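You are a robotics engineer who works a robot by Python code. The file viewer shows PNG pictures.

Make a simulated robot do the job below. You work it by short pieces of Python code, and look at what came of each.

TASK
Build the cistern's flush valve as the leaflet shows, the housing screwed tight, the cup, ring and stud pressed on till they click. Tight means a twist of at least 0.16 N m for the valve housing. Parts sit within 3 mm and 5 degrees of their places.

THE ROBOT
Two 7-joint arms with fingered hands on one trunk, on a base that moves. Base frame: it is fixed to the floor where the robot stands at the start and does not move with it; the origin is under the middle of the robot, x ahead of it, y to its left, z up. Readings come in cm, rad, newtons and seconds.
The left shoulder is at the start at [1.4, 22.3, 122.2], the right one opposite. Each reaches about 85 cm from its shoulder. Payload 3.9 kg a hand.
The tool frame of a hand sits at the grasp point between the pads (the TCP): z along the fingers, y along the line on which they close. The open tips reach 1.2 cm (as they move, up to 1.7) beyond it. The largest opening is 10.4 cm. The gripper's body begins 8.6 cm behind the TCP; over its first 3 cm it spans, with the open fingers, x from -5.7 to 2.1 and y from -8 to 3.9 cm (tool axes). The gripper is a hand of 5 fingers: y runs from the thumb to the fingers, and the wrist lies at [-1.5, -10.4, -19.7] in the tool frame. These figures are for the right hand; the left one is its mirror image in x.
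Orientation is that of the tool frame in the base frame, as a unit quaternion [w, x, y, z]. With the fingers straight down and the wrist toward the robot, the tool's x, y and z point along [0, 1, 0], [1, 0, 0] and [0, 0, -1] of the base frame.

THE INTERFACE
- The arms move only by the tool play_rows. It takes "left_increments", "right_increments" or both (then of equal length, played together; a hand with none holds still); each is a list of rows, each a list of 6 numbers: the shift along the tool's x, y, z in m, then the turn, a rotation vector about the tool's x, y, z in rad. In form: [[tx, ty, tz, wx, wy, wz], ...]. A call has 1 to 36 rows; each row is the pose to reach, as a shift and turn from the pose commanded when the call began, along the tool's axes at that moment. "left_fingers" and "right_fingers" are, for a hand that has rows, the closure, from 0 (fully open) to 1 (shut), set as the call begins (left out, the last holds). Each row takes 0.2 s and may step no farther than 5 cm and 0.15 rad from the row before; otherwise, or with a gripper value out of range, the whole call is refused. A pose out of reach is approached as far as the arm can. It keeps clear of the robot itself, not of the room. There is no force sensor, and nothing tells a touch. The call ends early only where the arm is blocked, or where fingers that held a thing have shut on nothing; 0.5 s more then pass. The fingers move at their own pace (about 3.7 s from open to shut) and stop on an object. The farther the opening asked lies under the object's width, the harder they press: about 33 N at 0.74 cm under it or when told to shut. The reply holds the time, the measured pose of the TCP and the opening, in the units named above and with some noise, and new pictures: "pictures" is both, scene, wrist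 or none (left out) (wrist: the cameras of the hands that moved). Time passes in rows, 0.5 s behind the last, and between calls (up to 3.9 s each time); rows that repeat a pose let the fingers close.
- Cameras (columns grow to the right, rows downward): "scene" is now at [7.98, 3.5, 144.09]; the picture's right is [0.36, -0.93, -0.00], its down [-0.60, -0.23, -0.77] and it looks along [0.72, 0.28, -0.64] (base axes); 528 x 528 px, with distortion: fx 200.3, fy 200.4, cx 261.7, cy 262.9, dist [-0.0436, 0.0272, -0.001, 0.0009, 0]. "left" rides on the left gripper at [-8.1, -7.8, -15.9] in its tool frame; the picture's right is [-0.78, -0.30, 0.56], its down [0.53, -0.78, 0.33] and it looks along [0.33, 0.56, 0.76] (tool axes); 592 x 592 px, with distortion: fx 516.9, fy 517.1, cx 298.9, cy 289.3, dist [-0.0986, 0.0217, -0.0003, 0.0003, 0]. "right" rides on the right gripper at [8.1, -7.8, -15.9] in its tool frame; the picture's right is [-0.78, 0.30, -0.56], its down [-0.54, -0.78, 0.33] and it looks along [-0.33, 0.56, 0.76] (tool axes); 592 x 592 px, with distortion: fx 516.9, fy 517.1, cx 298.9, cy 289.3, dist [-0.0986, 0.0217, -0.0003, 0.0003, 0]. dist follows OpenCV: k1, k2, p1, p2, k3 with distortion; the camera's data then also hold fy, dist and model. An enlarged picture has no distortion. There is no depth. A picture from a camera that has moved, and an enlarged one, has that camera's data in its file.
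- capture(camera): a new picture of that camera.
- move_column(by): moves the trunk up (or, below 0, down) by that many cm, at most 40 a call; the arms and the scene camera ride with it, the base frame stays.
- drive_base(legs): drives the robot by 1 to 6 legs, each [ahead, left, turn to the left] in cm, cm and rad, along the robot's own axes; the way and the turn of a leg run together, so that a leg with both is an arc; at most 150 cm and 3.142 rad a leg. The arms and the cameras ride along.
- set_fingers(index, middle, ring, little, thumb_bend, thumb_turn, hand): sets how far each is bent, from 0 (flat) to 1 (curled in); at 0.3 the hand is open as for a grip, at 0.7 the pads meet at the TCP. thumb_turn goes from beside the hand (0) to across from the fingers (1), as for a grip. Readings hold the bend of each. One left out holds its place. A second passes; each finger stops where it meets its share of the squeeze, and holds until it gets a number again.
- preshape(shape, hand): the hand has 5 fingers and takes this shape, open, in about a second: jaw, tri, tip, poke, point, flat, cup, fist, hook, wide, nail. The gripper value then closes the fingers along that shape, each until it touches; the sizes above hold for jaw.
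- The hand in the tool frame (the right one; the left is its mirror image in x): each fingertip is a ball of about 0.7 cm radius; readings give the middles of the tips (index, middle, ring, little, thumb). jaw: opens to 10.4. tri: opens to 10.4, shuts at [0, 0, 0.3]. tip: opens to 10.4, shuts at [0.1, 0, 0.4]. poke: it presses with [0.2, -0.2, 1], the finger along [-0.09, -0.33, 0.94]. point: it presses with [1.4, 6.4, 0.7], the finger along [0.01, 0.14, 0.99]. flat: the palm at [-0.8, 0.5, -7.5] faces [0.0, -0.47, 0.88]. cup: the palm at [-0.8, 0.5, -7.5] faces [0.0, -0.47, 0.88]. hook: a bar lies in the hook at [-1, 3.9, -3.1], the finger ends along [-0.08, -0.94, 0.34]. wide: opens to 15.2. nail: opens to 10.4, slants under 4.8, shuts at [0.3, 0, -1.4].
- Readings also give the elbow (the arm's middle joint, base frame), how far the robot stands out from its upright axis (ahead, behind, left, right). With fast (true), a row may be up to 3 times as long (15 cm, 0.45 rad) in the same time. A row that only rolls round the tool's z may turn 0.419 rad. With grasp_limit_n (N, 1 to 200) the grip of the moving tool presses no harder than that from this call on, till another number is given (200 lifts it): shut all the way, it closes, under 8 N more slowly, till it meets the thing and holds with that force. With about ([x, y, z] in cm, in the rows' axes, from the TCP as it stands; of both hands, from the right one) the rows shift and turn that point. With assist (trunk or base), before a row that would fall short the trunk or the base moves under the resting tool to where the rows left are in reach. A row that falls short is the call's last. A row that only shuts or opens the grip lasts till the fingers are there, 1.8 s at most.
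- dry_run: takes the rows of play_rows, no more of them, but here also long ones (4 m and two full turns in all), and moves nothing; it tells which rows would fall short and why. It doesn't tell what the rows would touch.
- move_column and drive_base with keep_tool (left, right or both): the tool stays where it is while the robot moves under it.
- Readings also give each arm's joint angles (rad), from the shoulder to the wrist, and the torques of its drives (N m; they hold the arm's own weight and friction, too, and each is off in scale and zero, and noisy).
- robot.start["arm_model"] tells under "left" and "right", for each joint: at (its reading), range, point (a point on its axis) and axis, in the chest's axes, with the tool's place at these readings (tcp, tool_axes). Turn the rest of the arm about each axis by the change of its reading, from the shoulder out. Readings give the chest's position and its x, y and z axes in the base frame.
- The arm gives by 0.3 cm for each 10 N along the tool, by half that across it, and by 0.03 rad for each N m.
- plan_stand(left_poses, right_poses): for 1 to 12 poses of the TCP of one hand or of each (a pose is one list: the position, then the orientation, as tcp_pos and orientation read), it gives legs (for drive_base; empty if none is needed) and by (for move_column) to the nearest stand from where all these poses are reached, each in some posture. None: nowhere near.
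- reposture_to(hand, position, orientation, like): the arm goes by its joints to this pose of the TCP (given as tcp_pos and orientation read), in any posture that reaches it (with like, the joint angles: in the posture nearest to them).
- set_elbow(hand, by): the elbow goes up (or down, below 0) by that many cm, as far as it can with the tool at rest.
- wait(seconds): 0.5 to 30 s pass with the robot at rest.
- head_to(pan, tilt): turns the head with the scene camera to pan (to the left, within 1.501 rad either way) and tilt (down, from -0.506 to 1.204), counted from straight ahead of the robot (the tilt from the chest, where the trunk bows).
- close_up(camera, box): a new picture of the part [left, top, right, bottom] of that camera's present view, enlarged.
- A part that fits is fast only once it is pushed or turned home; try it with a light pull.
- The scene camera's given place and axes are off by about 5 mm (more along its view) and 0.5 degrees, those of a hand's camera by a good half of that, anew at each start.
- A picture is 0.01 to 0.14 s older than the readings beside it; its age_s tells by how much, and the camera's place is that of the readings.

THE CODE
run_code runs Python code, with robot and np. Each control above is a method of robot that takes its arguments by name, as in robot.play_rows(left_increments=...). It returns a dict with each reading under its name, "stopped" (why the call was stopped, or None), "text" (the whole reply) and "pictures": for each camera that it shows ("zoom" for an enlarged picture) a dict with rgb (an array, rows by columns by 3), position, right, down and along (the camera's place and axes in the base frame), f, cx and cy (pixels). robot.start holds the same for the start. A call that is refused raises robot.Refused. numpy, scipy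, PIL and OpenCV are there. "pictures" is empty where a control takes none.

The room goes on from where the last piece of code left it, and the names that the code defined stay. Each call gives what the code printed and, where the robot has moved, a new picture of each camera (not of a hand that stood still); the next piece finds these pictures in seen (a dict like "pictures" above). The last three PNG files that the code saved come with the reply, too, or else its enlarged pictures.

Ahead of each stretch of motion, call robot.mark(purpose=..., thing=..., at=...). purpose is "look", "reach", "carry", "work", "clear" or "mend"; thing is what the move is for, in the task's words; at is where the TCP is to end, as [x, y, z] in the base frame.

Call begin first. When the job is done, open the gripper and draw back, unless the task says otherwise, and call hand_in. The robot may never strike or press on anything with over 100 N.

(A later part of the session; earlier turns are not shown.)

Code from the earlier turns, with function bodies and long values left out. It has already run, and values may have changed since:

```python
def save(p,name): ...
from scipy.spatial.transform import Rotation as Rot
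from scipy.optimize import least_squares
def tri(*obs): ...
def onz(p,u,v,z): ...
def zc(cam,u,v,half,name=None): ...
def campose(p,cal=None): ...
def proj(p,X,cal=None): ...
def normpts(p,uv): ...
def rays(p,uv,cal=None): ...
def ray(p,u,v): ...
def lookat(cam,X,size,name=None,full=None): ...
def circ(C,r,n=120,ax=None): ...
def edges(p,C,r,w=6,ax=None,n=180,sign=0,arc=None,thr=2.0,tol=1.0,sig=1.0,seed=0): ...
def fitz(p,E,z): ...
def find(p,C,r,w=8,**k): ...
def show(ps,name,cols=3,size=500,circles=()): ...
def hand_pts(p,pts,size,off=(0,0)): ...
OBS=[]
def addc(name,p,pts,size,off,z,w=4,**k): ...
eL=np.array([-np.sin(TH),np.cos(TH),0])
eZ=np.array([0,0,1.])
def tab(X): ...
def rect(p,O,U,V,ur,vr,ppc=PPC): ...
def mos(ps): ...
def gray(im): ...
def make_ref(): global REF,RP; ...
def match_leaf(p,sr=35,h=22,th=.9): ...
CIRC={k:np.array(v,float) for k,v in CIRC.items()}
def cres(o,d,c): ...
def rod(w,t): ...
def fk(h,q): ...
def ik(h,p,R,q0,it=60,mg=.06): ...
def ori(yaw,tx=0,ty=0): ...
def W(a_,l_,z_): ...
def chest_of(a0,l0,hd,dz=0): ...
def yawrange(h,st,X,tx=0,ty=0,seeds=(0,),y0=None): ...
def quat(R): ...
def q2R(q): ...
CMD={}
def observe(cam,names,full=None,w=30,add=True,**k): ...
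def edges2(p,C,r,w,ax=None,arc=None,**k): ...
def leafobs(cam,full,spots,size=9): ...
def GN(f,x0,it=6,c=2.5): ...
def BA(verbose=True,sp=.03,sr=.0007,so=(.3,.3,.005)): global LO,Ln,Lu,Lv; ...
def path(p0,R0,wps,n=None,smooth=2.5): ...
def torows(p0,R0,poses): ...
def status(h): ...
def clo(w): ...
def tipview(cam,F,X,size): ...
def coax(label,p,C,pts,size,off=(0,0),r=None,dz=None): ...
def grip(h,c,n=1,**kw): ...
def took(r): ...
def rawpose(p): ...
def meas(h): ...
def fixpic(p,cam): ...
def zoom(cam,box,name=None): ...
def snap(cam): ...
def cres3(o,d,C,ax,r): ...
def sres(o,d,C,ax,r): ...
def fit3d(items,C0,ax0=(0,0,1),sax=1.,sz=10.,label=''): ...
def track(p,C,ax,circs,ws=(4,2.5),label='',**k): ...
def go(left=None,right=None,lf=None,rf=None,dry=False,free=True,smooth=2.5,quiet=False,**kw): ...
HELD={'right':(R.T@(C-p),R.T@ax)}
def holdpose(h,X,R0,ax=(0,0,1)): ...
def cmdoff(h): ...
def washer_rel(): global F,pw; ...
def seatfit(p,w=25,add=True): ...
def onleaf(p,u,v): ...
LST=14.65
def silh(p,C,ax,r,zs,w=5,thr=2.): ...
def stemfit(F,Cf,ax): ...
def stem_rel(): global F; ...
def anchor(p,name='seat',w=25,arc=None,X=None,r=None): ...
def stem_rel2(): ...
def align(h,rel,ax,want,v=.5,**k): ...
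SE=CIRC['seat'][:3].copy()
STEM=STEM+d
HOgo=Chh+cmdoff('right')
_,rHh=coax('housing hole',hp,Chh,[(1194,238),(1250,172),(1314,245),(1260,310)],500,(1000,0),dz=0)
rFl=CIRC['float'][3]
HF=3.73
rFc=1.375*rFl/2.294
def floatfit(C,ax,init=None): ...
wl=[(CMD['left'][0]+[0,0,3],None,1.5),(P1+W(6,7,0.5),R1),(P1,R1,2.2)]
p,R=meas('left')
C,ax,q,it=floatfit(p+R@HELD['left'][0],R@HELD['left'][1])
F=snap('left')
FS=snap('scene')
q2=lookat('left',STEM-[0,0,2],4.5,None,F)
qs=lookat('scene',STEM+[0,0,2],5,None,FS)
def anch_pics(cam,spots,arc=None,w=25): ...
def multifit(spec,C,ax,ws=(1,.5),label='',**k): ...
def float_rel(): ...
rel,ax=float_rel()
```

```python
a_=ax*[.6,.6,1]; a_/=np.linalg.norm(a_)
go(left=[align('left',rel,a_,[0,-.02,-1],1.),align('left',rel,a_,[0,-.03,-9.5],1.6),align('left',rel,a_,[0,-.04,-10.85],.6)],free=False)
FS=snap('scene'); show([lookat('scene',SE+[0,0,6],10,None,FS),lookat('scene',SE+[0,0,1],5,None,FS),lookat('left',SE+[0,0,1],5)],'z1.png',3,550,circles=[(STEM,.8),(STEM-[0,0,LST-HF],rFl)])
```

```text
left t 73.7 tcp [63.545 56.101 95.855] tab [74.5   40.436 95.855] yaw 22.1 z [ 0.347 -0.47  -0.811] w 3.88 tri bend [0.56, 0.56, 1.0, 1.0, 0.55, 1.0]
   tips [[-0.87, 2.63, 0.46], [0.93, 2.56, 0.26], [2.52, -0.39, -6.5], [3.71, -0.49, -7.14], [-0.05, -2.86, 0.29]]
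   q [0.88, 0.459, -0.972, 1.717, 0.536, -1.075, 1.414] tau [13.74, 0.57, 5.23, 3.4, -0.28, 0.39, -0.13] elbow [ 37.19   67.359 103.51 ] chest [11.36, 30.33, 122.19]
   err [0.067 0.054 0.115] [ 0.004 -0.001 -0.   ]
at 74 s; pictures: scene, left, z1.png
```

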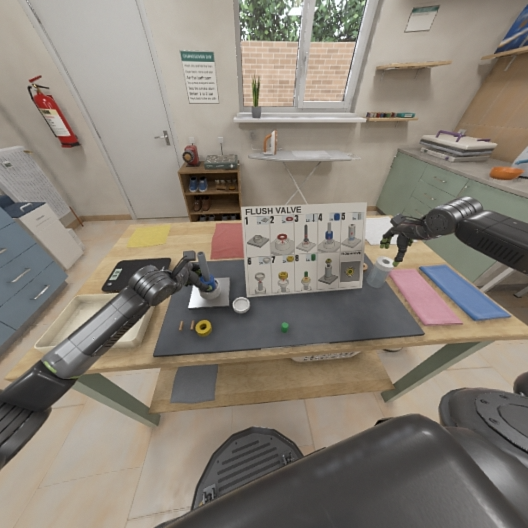

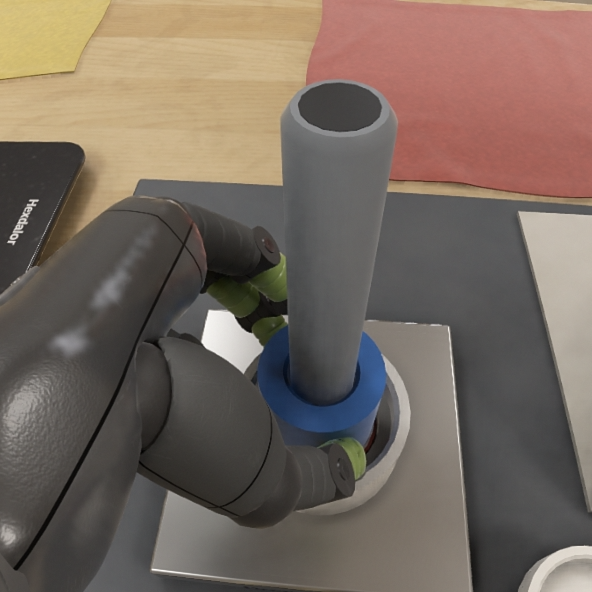

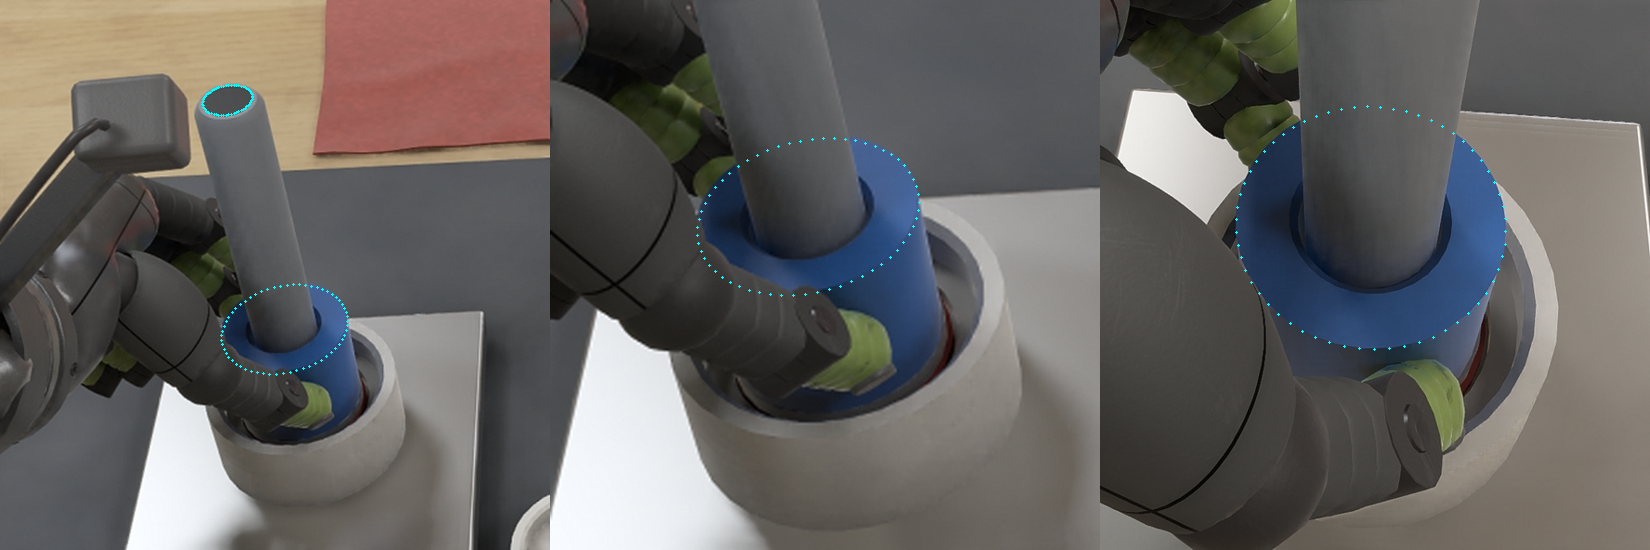

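```python
F=snap('right'); p,R=meas('right')
for uv in [(450,392),(390,428),(352,461),(400,395)]:
    o,d=ray(F,*uv); o=R.T@(o-p); d=R.T@d
    print([(np.round(o+d*(x-o[0])/d[0],1),round(75/517*(x-o[0])/d[0],2)) for x in(0,1)])
robot.mark(purpose='clear',thing='blue float',at=W(72,66,108).tolist())
grip('left',clo(6.4))
p,R=CMD['left']; side=rod(eZ,np.radians(22))@eL
wl=[(p+side*6+[0,0,2],None,2.),(W(72,66,108),ori(-40))]
wr=[(HOgo+[0,0,2],None,1.),(HOgo-[0,0,.55],None,1.)]
go(left=wl,right=wr,dry=True)
go(left=wl,right=wr,rf=clo(7))
show([lookat('scene',meas('right')[0]+[0,0,4],9),lookat('right',meas('right')[0],5)],'z1.png',2,600)
```

```text
[(array([ 0. , -2.2, -8.1]), np.float64(1.87)), (array([ 1. , -2.9, -9.1]), np.float64(1.65))]
[(array([ 0. , -2.9, -6.2]), np.float64(2.02)), (array([ 1. , -3.5, -7.4]), np.float64(1.77))]
[(array([ 0. , -3.7, -5. ]), np.float64(2.11)), (array([ 1. , -4.2, -6.4]), np.float64(1.85))]
[(array([ 0. , -1.9, -6.3]), np.float64(2.06)), (array([ 1. , -2.7, -7.5]), np.float64(1.81))]
left t 75.4 tcp [63.516 56.037 95.752] tab [74.458 40.379 95.752] yaw 22.0 z [ 0.346 -0.47  -0.812] w 6.5 tri bend [0.45, 0.45, 0.96, 0.97, 0.44, 0.99]
   tips [[-0.87, 3.95, 0.42], [0.84, 3.89, 0.43], [2.52, -0.66, -5.71], [3.71, -0.7, -6.3], [-0.02, -3.97, 0.27]]
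   q [0.88, 0.459, -0.972, 1.716, 0.534, -1.075, 1.414] tau [14.81, 0.85, 5.88, 3.83, -0.38, 0.68, -0.04] elbow [ 37.19   67.359 103.51 ] chest [11.38, 30.34, 122.19]
16 rows: every row is in reach
left fingertips at the last pose, as now bent (base frame): [[58.5, 77.9, 107.6], [59.2, 79.4, 107.6], [56.0, 82.9, 113.7], [56.4, 84.1, 114.3], [51.8, 82.3, 107.7]]
right fingertips at the last pose, as now bent (base frame): [[82.8, -2.4, 98.8], [82.9, -4.2, 98.7], [77.8, -6.0, 104.6], [77.8, -7.1, 105.2], [73.8, -3.7, 98.7]]
left t 79.7 tcp [ 55.351  80.467 107.974] tab [ 71.974  66.017 107.974] yaw -40.0 z [-0.001  0.001 -1.   ] w 6.5 tri bend [0.45, 0.45, 0.95, 0.96, 0.44, 0.99]
   tips [[-0.87, 3.95, 0.42], [0.84, 3.89, 0.43], [2.56, -0.7, -5.52], [3.56, -0.74, -6.25], [-0.02, -3.97, 0.27]]
   q [1.335, 0.75, -0.915, 1.22, 1.55, -1.395, -0.534] tau [15.95, 1.51, 6.18, 2.02, 0.39, 0.59, -0.03] elbow [ 36.574  75.658 116.97 ] chest [11.33, 30.38, 122.13]
   err [-0.029  0.011 -0.026] [ 0.001  0.001 -0.001]
right t 79.7 tcp [78.414 -3.551 99.01 ] tab [ 75.624 -21.032  99.01 ] yaw -10.0 z [ 0.005  0.002 -1.   ] w 7.12 tri bend [0.43, 0.44, 0.95, 0.96, 0.42, 0.99]
   tips [[0.96, 4.18, 0.37], [-0.9, 4.23, 0.42], [-2.54, -0.68, -5.51], [-3.7, -0.79, -6.08], [0.04, -4.23, 0.24]]
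   q [0.883, 1.571, -0.974, 1.587, 1.255, -0.883, 0.531] tau [9.24, 10.4, 8.27, 1.46, -0.62, 0.66, 0.01] elbow [ 35.118 -25.416 122.18 ] chest [11.33, 30.38, 122.13]
   err [-0.003 -0.079 -0.045] [ 0.002 -0.004 -0.   ]
at 80 s; pictures: scene, right, left, z1.png
```

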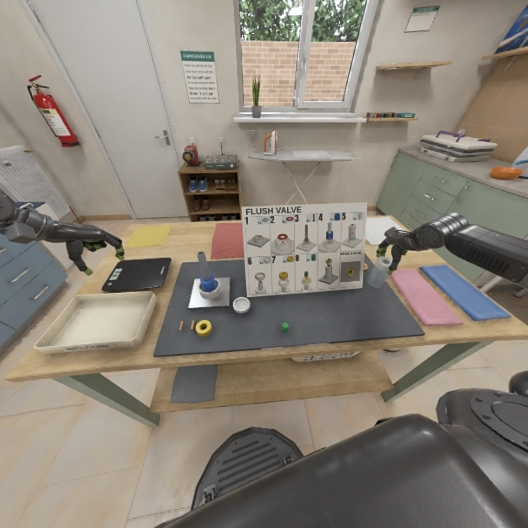

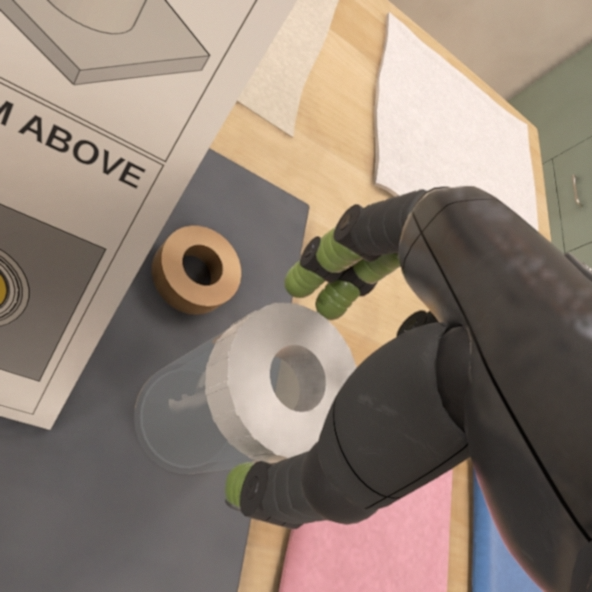

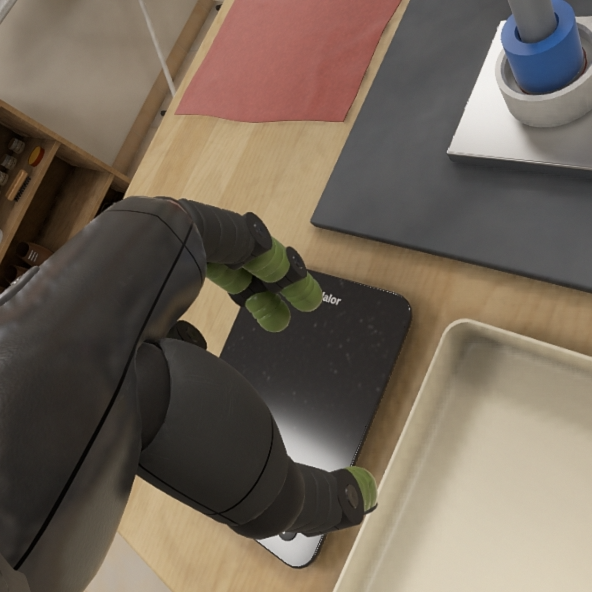

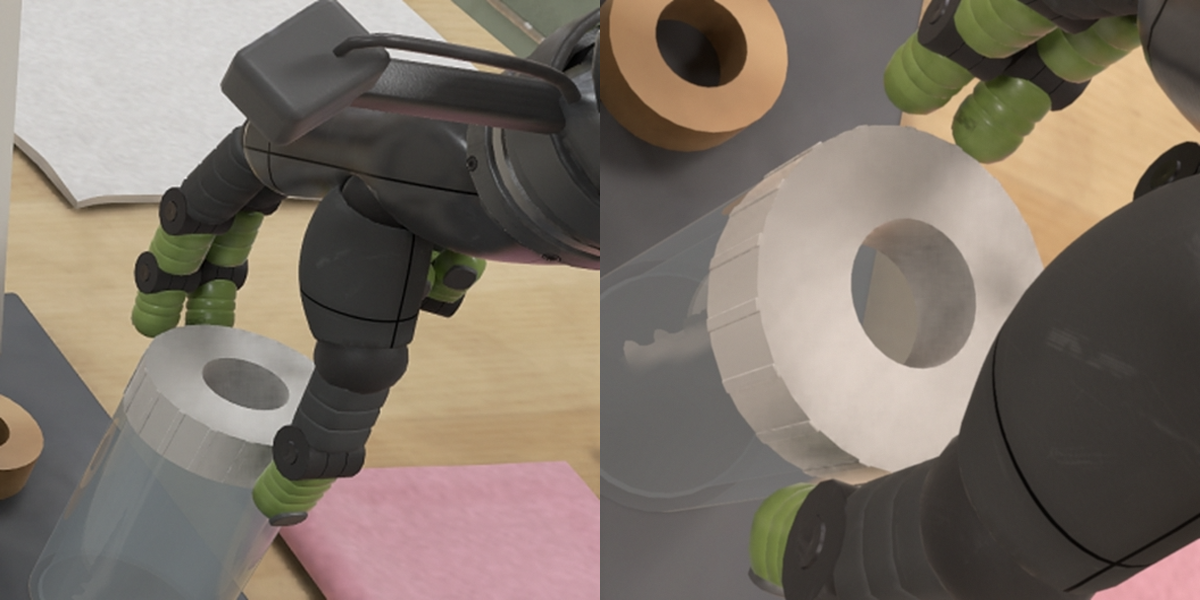

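```python
robot.mark(purpose='reach',thing='valve housing',at=CMD['right'][0].tolist())
r=grip('right',1,grasp_limit_n=15)
p,R=meas('right'); qa=lookat('scene',p+[0,0,4],6); qb=zoom('right',[200,260,532,592])
for q in(qa,qb): q['ov']=[proj(q,circ(p+[0,0,z],1.16,40)) for z in(5.35,)]
show([qa,qb],'z1.png',2,700)
ps=observe('left',['seat'],w=40,arc=[(-110,110)])
```

```text
right t 81.6 tcp [78.424 -3.541 99.011] tab [ 75.636 -21.025  99.011] yaw -10.0 z [ 0.005  0.002 -1.   ] w 4.77 tri bend [0.52, 0.52, 0.99, 1.0, 0.5, 1.0]
   tips [[0.88, 3.0, 0.47], [-0.81, 3.0, 0.39], [-2.49, -0.71, -6.15], [-3.62, -0.83, -6.7], [0.03, -3.45, 0.29]]
   q [0.883, 1.571, -0.974, 1.587, 1.255, -0.883, 0.532] tau [8.85, 10.17, 8.29, 1.71, -0.58, 0.75, 0.08] elbow [ 35.118 -25.416 122.18 ] chest [11.34, 30.39, 122.13]
seat left d [ 0.02  -0.049] r 3.586/3.594 77
at 82 s; pictures: scene, right, z1.png
```

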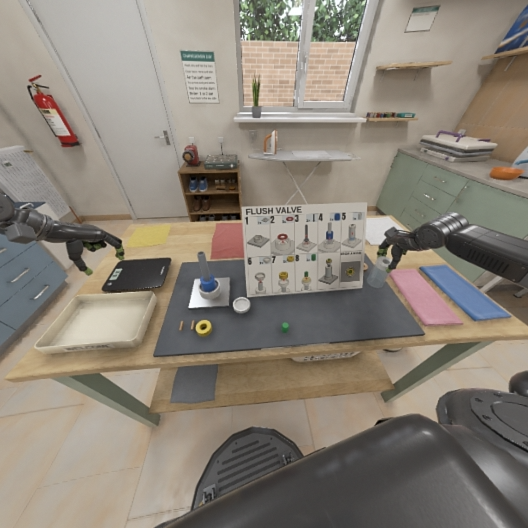

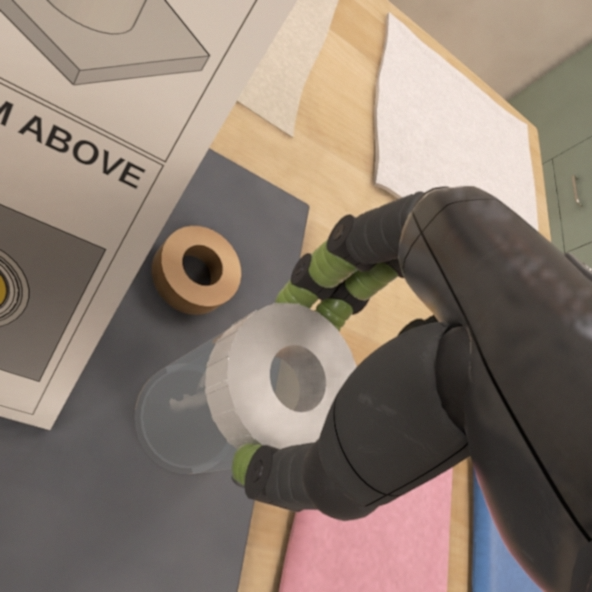

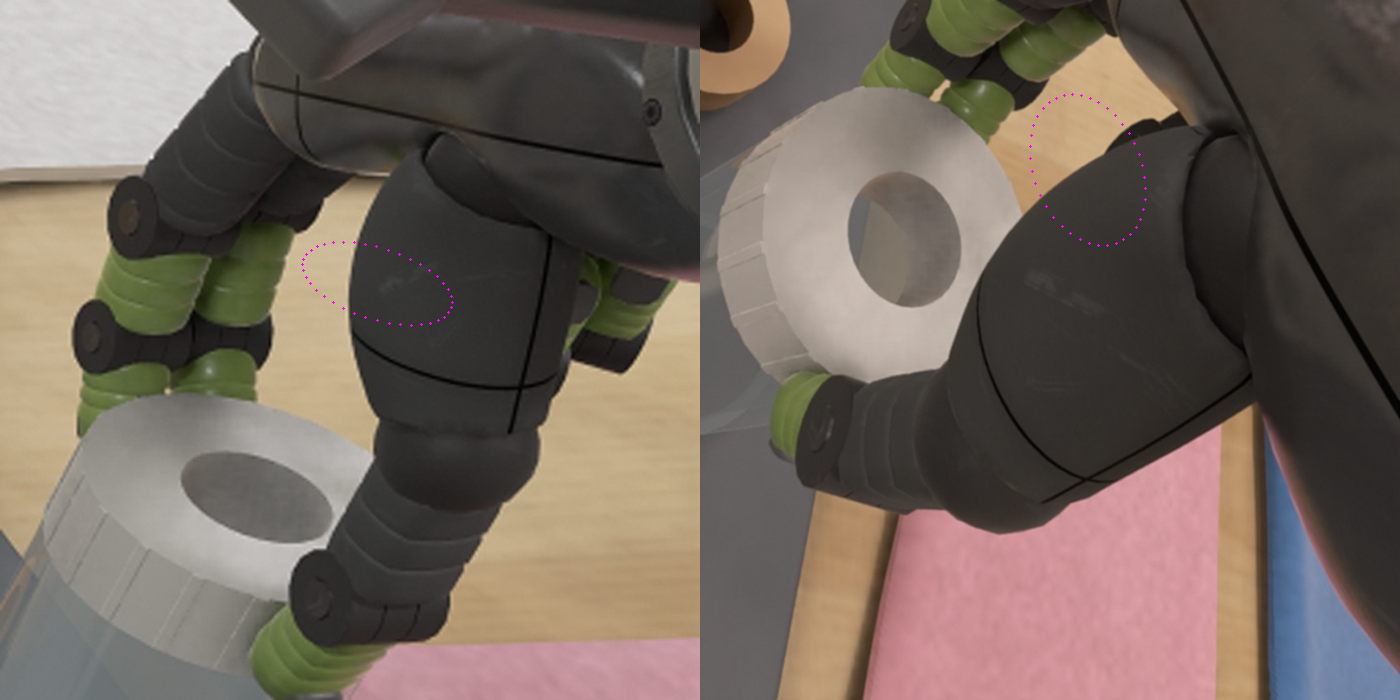

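```python
HO=CIRC['housing'][:3]; rH=CIRC['housing'][3]
qh=lookat('right',HO-[0,0,3],5.2); qs=lookat('scene',HO-[0,0,4.5],7)
C,ax,it=track(qh,HO+[.1,0,0],eZ,[(rH,0,None),(rHh,0,None)],ws=(10,4,2.5),label='housing right')
d=anchor(qs,'housing',X=C); print(d); qa['position']=qa['position']+d
def tt(u1,v1,u2,v2):
    X,e=tri((qa,*hand_pts(qa,[(u1,v1)],700)[0]),(qb,*hand_pts(qb,[(u2,v2)],700,(700,0))[0])); return R.T@(X-p),e
print('seam',tt(521,386,1086,479),'seam end',tt(511,433,1042,503),'knuckle',tt(456,450,1000,440),'ip',tt(314,596,820,430))
Ea=hand_pts(qa,[(385,185),(357,245),(349,305),(358,365),(380,420),(578,280),(565,370)],700); Eb=hand_pts(qb,[(1140,145),(1060,188),(1000,245),(968,305),(946,365),(1200,432),(1110,482)],700,(700,0))
def ell(x):
    Q=np.diag(1/x[3:6])@Rot.from_rotvec([x[6],x[7],0]).as_matrix().T; out=[]
    for q,E in((qa,Ea),(qb,Eb)):
        o,dd=rays(q,E); o=Q@(R.T@(o-p)-x[:3]); dd=dd@R@Q.T; dd/=np.linalg.norm(dd,axis=1)[:,None]; out.append(np.linalg.norm(np.cross(o,dd),axis=1)-1)
    return np.r_[np.concatenate(out),.05*(x[3]-x[4]),.02*(x[5]-3)]
s=least_squares(ell,[.5,-3.2,-6.8,1.8,1.8,3,.45,0]); x=s.x; print(x,np.abs(s.fun).max())
U=np.random.default_rng(0).normal(size=(20000,3)); U/=np.linalg.norm(U,axis=1)[:,None]; U=(U*x[3:6])@Rot.from_rotvec([x[6],x[7],0]).as_matrix().T+x[:3]
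ct=R.T@(C-p); print('housing top in tool',ct,R.T@ax)
for zt in(-4.5,-5,-5.4,-5.8): print(zt,np.hypot(np.clip(np.linalg.norm(U[:,:2]-ct[:2],axis=1)-1.1,0,9),np.clip(zt-U[:,2],0,9)).min())
show([qh,qs],'z1.png',2,700,circles=[(C-[0,0,10.35],2.88)])
```

```text
housing right C [78.344 -3.517 99.525] ax [-0.005 -0.003  1.   ] sd [0.014 0.011 0.025 0.003 0.003] rms 0.56
[ 0.024 -0.031 -0.011]
seam (array([ 0.324, -4.775, -7.014]), [0.01, 0.01]) seam end (array([ 0.199, -4.986, -6.211]), [0.0, 0.0]) knuckle (array([ 0.259, -4.206, -5.173]), [0.02, 0.02]) ip (array([ 1.051, -4.198, -1.786]), [0.04, 0.04])
[ 0.811 -3.241 -7.45   1.553  1.336  2.927  0.325 -0.29 ] 0.02961076704164267
housing top in tool [ 0.029 -0.076 -0.515] [-0.001  0.    -1.   ]
-4.5 1.9049044063464118
-5 1.6317971634095316
-5.4 1.4344122502455037
-5.8 1.2588157631545303
at 82 s; pictures: z1.png
```

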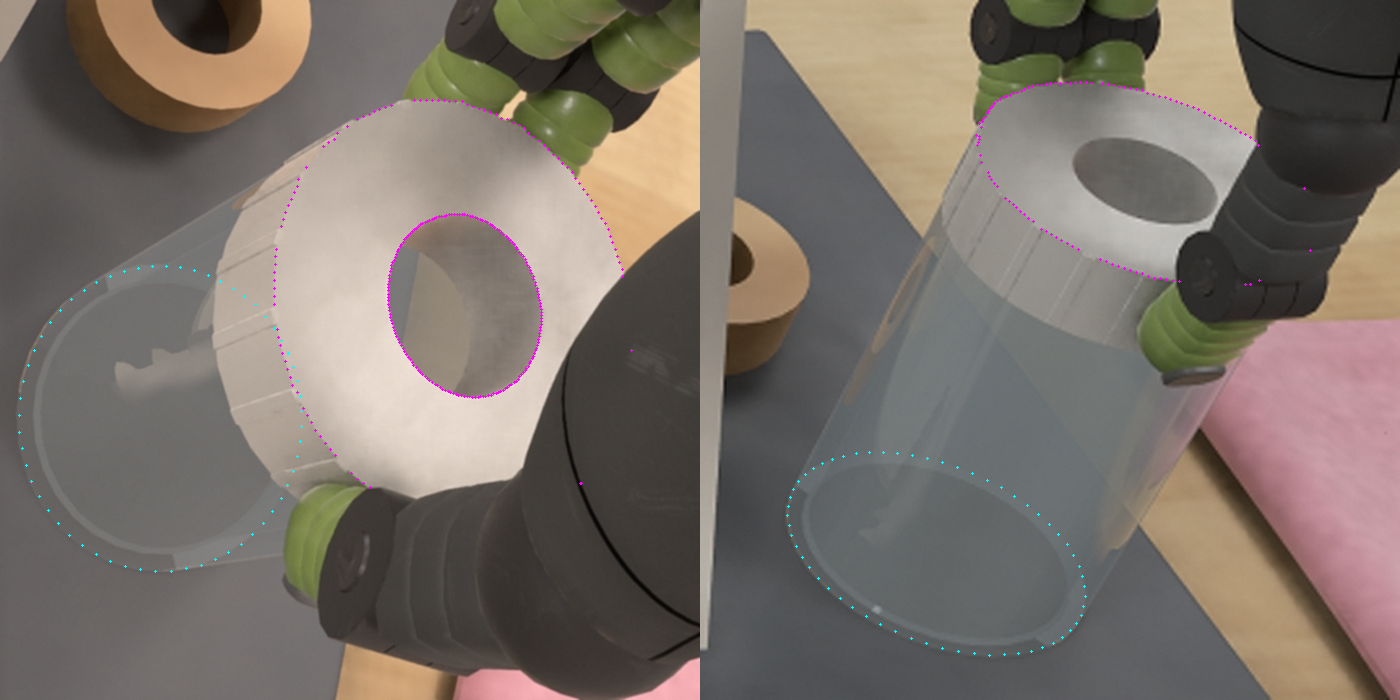

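```python
HELD['right']=(ct,R.T@ax); HH=10.38; rHb=2.895
robot.mark(purpose='carry',thing='valve housing',at=[*SE[:2],103.2])
P1,R1=holdpose('right',STEM+[0,0,HH+1.5],ori(105))
wr=[(CMD['right'][0]+[0,0,3],None,1.5),(W(68,-17,108),ori(0)),(W(67,12,118),ori(50)),(W(71,33,120),ori(95)),(P1,R1,2.5)]
go(right=wr,dry=True)
go(right=wr[1:]+[(P1-[0,0,16],R1,6)],dry=True)
```

```text
26 rows: every row is in reach
right fingertips at the last pose, as now bent (base frame): [[61.6, 58.2, 118.8], [63.1, 59.0, 118.8], [66.3, 56.5, 125.3], [67.3, 57.0, 125.9], [65.4, 52.9, 118.9]]
27 rows: every row is in reach
right fingertips at the last pose, as now bent (base frame): [[61.6, 58.2, 102.8], [63.1, 59.0, 102.8], [66.3, 56.5, 109.3], [67.3, 57.0, 109.9], [65.4, 52.9, 102.9]]
at 82 s; pictures: scene
```

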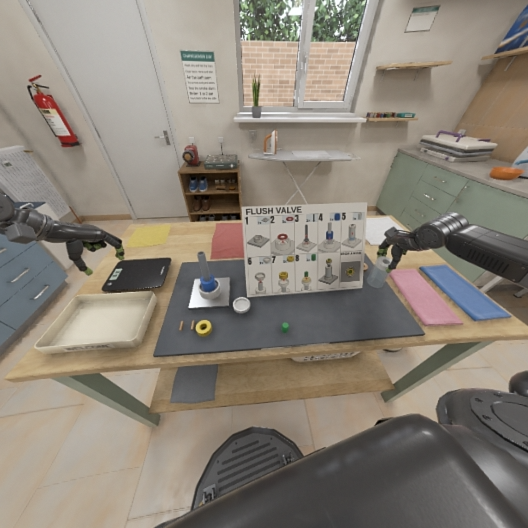

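```python
r=go(right=wr); print([l for l in r['text'].split('\n') if 'allow' in l])
p,R=meas('right'); C=p+R@HELD['right'][0]; ax=R@HELD['right'][1]
show([lookat('right',C-[0,0,5],5.5),lookat('scene',C-[0,0,7],8)],'z1.png',2,700,circles=[(C,rH,ax),(C-HH*ax,rHb,ax),(STEM,.8),(SE,3.594)])
```

```text
right t 87.9 tcp [ 63.717  55.877 119.155] tab [ 74.618  40.179 119.155] yaw 104.9 z [-0.001 -0.002 -1.   ] w 4.79 tri bend [0.52, 0.52, 1.0, 1.0, 0.52, 1.0]
   tips [[0.88, 3.0, 0.47], [-0.93, 2.95, 0.45], [-2.47, -0.39, -6.54], [-3.71, -0.48, -6.98], [0.01, -3.6, 0.29]]
   q [1.641, 0.073, -0.887, 0.768, 1.623, -1.686, -0.86] tau [21.18, 0.18, 5.33, 4.61, 0.4, 0.44, 0.09] elbow [ 58.535  12.214 125.29 ] chest [11.44, 30.76, 122.08]
   err [ 0.058 -0.089  0.043] [-0.003  0.002 -0.001]
["right joints allow a turn about the tool's z of: [2.967, -0.175]"]
at 88 s; pictures: scene, right, z1.png
```

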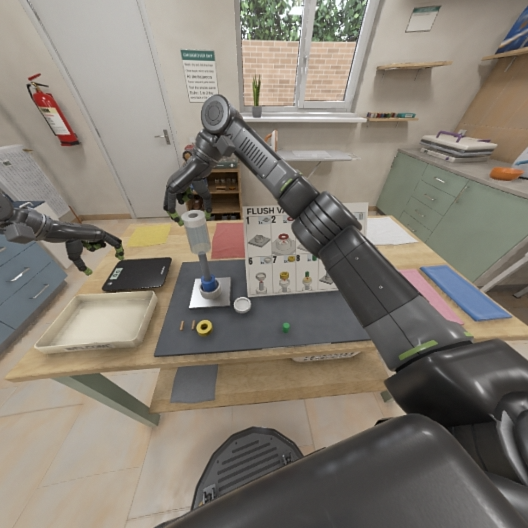

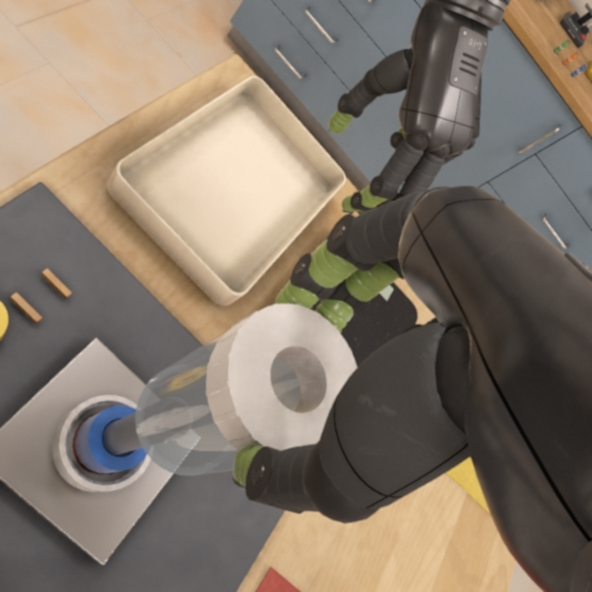

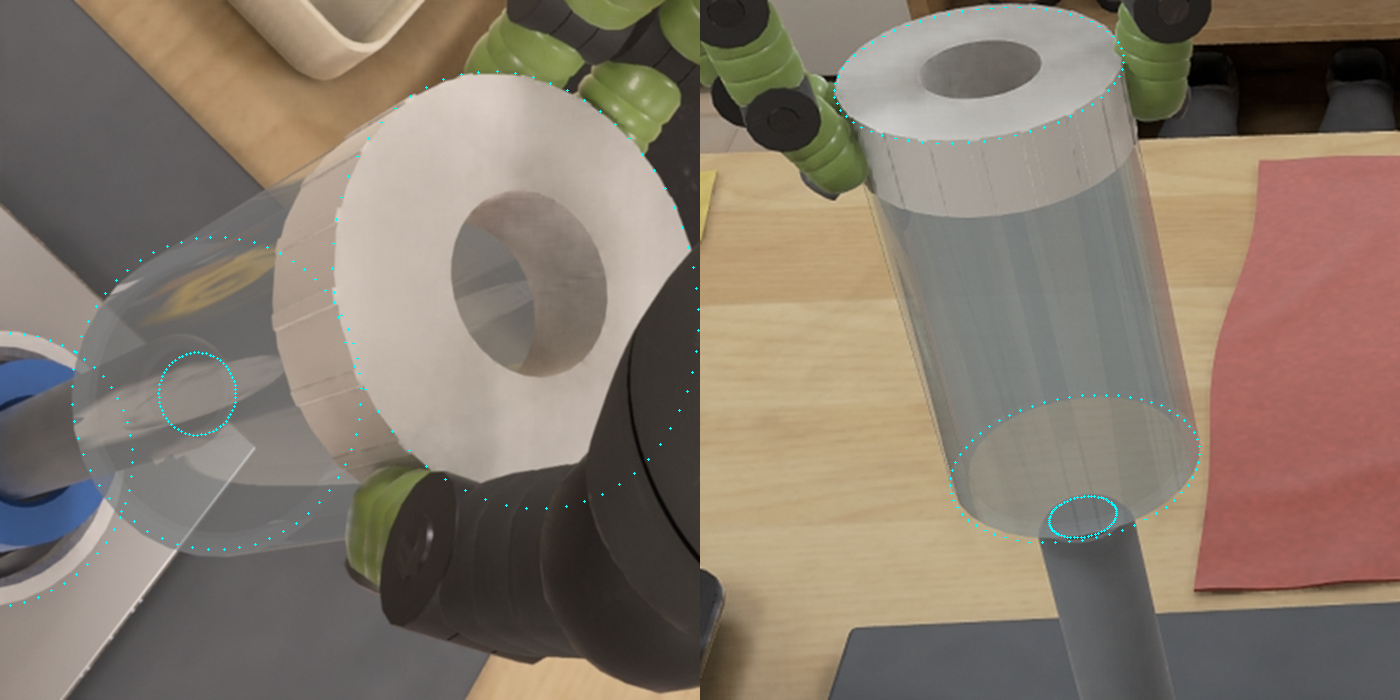

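```python
def housing_rel(arc=[(-100,100)],sarc=None,useleft=False):
    p,R=meas('right'); C=p+R@HELD['right'][0]; ax=R@HELD['right'][1]
    (ra,rq),d=anch_pics('right',[(C-4.5*ax,5.5)],arc=arc,w=30); (sa,sq),_=anch_pics('scene',[(C-5.5*ax,7)],arc=sarc,w=10)
    C=C+d
    spec=[(rq,rH,0,6,None,1.5),(rq,rHh,0,6,[(-100,100)],1.5),(rq,rHb,-HH,7,[(-75,75)],1.),(rq,rHb,np.linspace(-10,-4,12),7,None,1.5)]
    C1,ax1=multifit(spec,C,ax,label='right only'); rq['ov']=[]
    spec+=[(sq,rH,0,6,None,1.5),(sq,rHb,np.linspace(-9,-3,16),5,None,2)]
    C,ax=multifit(spec,C1,ax1,label='both'); HELD['right']=(R.T@(C-d-p),R.T@ax)
    print('top rel',C-SE,'bottom rel',C-HH*ax-SE,'held',HELD['right']); show([ra,rq,sa,sq],'z1.png',2,600,circles=[(STEM,.8)]); return C-SE,ax
rel,ax=housing_rel(); sr_=STEM-SE; print(sr_)
go(right=[align('right',rel,ax,sr_+[0,0,HH],1.2),align('right',rel,ax,sr_+[0,0,2.8],1.8)])
rel,ax=housing_rel()
```

```text
right anchor [ 0.178  0.197 -0.127]
scene anchor [-0.002  0.007  0.022]
right only C [ 63.932  55.959 119.611] ax [-0.004  0.007  1.   ] sd [0.003 0.007 0.011 0.    0.001] rms 0.77
both C [ 63.929  55.932 119.649] ax [-0.004  0.006  1.   ] sd [0.003 0.004 0.005 0.    0.   ] rms 0.88
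top rel [ 0.255  0.147 25.8  ] bottom rel [ 0.299  0.088 15.42 ] held (array([ 0.037, -0.143, -0.62 ]), array([ 0.003,  0.005, -1.   ]))
[-0.006  0.1   13.898]
right t 90.0 tcp [ 63.393  56.006 110.128] tab [ 74.331  40.376 110.128] yaw 104.9 z [-0.003  0.006 -1.   ] w 4.79 tri bend [0.52, 0.52, 1.0, 1.0, 0.52, 1.0]
   tips [[0.88, 3.0, 0.47], [-0.93, 2.95, 0.45], [-2.47, -0.39, -6.54], [-3.71, -0.48, -6.98], [0.01, -3.6, 0.29]]
   q [1.447, 0.15, -0.934, 0.958, 1.593, -1.559, -0.855] tau [21.23, -1.19, 6.23, 4.37, 0.32, 0.58, 0.13] elbow [ 58.878   9.867 118.92 ] chest [11.37, 30.69, 122.18]
   err [-0.016  0.105  0.106] [ 0.001 -0.001 -0.001]
right anchor [ 0.183  0.034 -0.058]
scene anchor [ 0.012 -0.004 -0.002]
right only C [ 63.615  55.917 110.654] ax [-0.002 -0.001  1.   ] sd [0.003 0.007 0.011 0.    0.001] rms 0.79
both C [ 63.613  55.897 110.68 ] ax [-0.002 -0.002  1.   ] sd [0.003 0.004 0.005 0.    0.   ] rms 0.95
top rel [-0.062  0.112 16.831] bottom rel [-0.043  0.132  6.451] held (array([ 0.034, -0.139, -0.611]), array([ 0.002,  0.006, -1.   ]))
at 90 s; pictures: scene, right, z1.png
```

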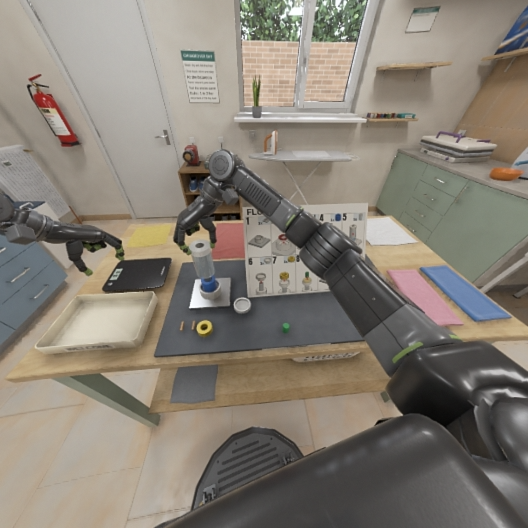

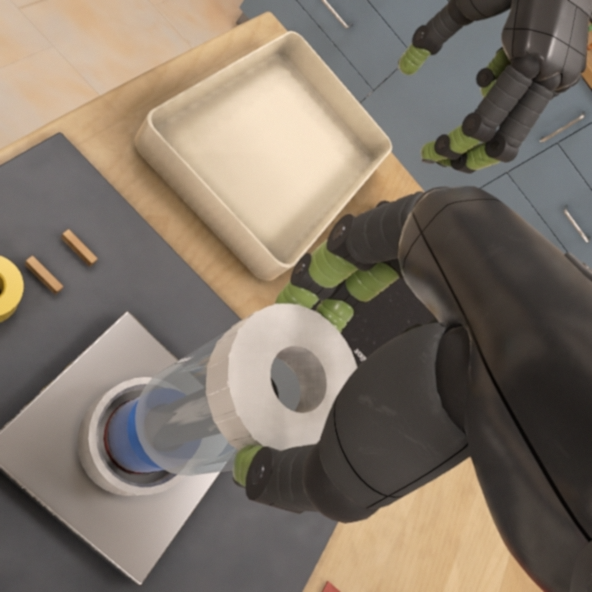

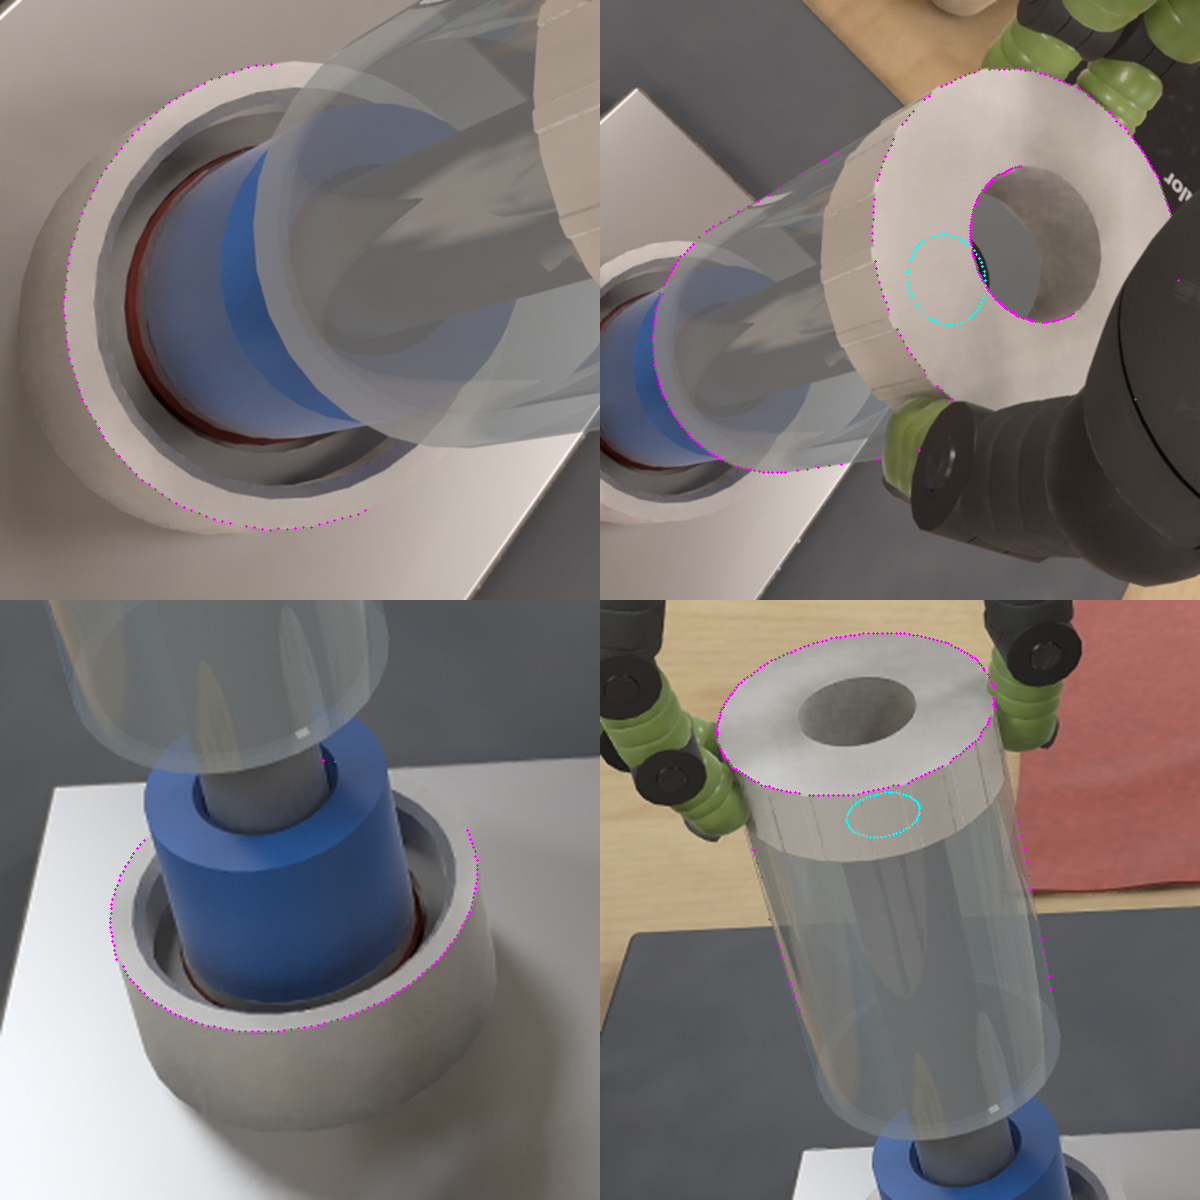

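```python
def anchor(p,name='seat',w=25,arc=None,X=None,r=None,add=True):
    own=X is None; X=CIRC[name][:3] if X is None else X; r=CIRC[name][3] if r is None else r; sz=.05 if p['cam']=='scene' else .15
    E=edges2(p,X,r,w,arc=arc); Cs,axs=fit3d([(p,E,r,0)],X,sax=.002,sz=sz); Cs,axs,it=track(p,Cs,axs,[(r,0,arc)],sax=.002,sz=sz,ax0=(0,0,1))
    if own and add and ADD[0] and p['cam']!='scene' and not any(o_[0]==name and o_[1]['ep']==p['ep'] and o_[1]['cam']==p['cam'] for o_ in OBS): OBS.append((name,dict(p),it[0][1]))
    p['position']=p['position']+X-Cs; return X-Cs
ADD=[True]
anch_pics('right',[],arc=[(-100,100)],w=30); observe('right',['ring'],w=40)
go(right=[align('right',rel,ax,[0,.08,HH+5.6],.6),align('right',rel,ax,[0,.07,HH+4.6],.5),align('right',rel,ax,[0,.03,HH+.45],.9)],free=False)
rel,ax=housing_rel(); observe('right',['ring'],w=40)
```

```text
right anchor [ 0.183  0.033 -0.055]
ring right d [-0.204 -0.013] r 2.203/2.200 68
right t 92.5 tcp [ 63.432  55.862 104.094] tab [ 74.337  40.227 104.094] yaw 105.0 z [-0.003  0.006 -1.   ] w 4.79 tri bend [0.52, 0.52, 1.0, 1.0, 0.52, 1.0]
   tips [[0.88, 3.0, 0.47], [-0.93, 2.95, 0.45], [-2.47, -0.39, -6.54], [-3.71, -0.48, -6.98], [0.01, -3.6, 0.29]]
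   q [1.335, 0.168, -0.949, 0.993, 1.548, -1.489, -0.899] tau [21.06, -1.01, 6.13, 5.14, 0.36, 0.57, 0.01] elbow [ 58.221   9.239 115.28 ] chest [11.37, 30.68, 122.17]
   err [-0.034  0.018  0.047] [ 0.002 -0.002 -0.   ]
right anchor [ 0.192  0.124 -0.118]
scene anchor [ 0.014  0.001 -0.003]
right only C [ 63.662  55.872 104.546] ax [-0.001  0.     1.   ] sd [0.003 0.008 0.013 0.    0.001] rms 1.13
both C [ 63.661  55.857 104.571] ax [-0.001 -0.001  1.   ] sd [0.002 0.004 0.006 0.    0.   ] rms 1.03
top rel [-0.013  0.072 10.722] bottom rel [-0.003  0.079  0.342] held (array([ 0.027, -0.127, -0.595]), array([ 0.002,  0.006, -1.   ]))
ring right d [-0.238 -0.091] r 2.210/2.200 86
at 93 s; pictures: scene, right, z1.png
```

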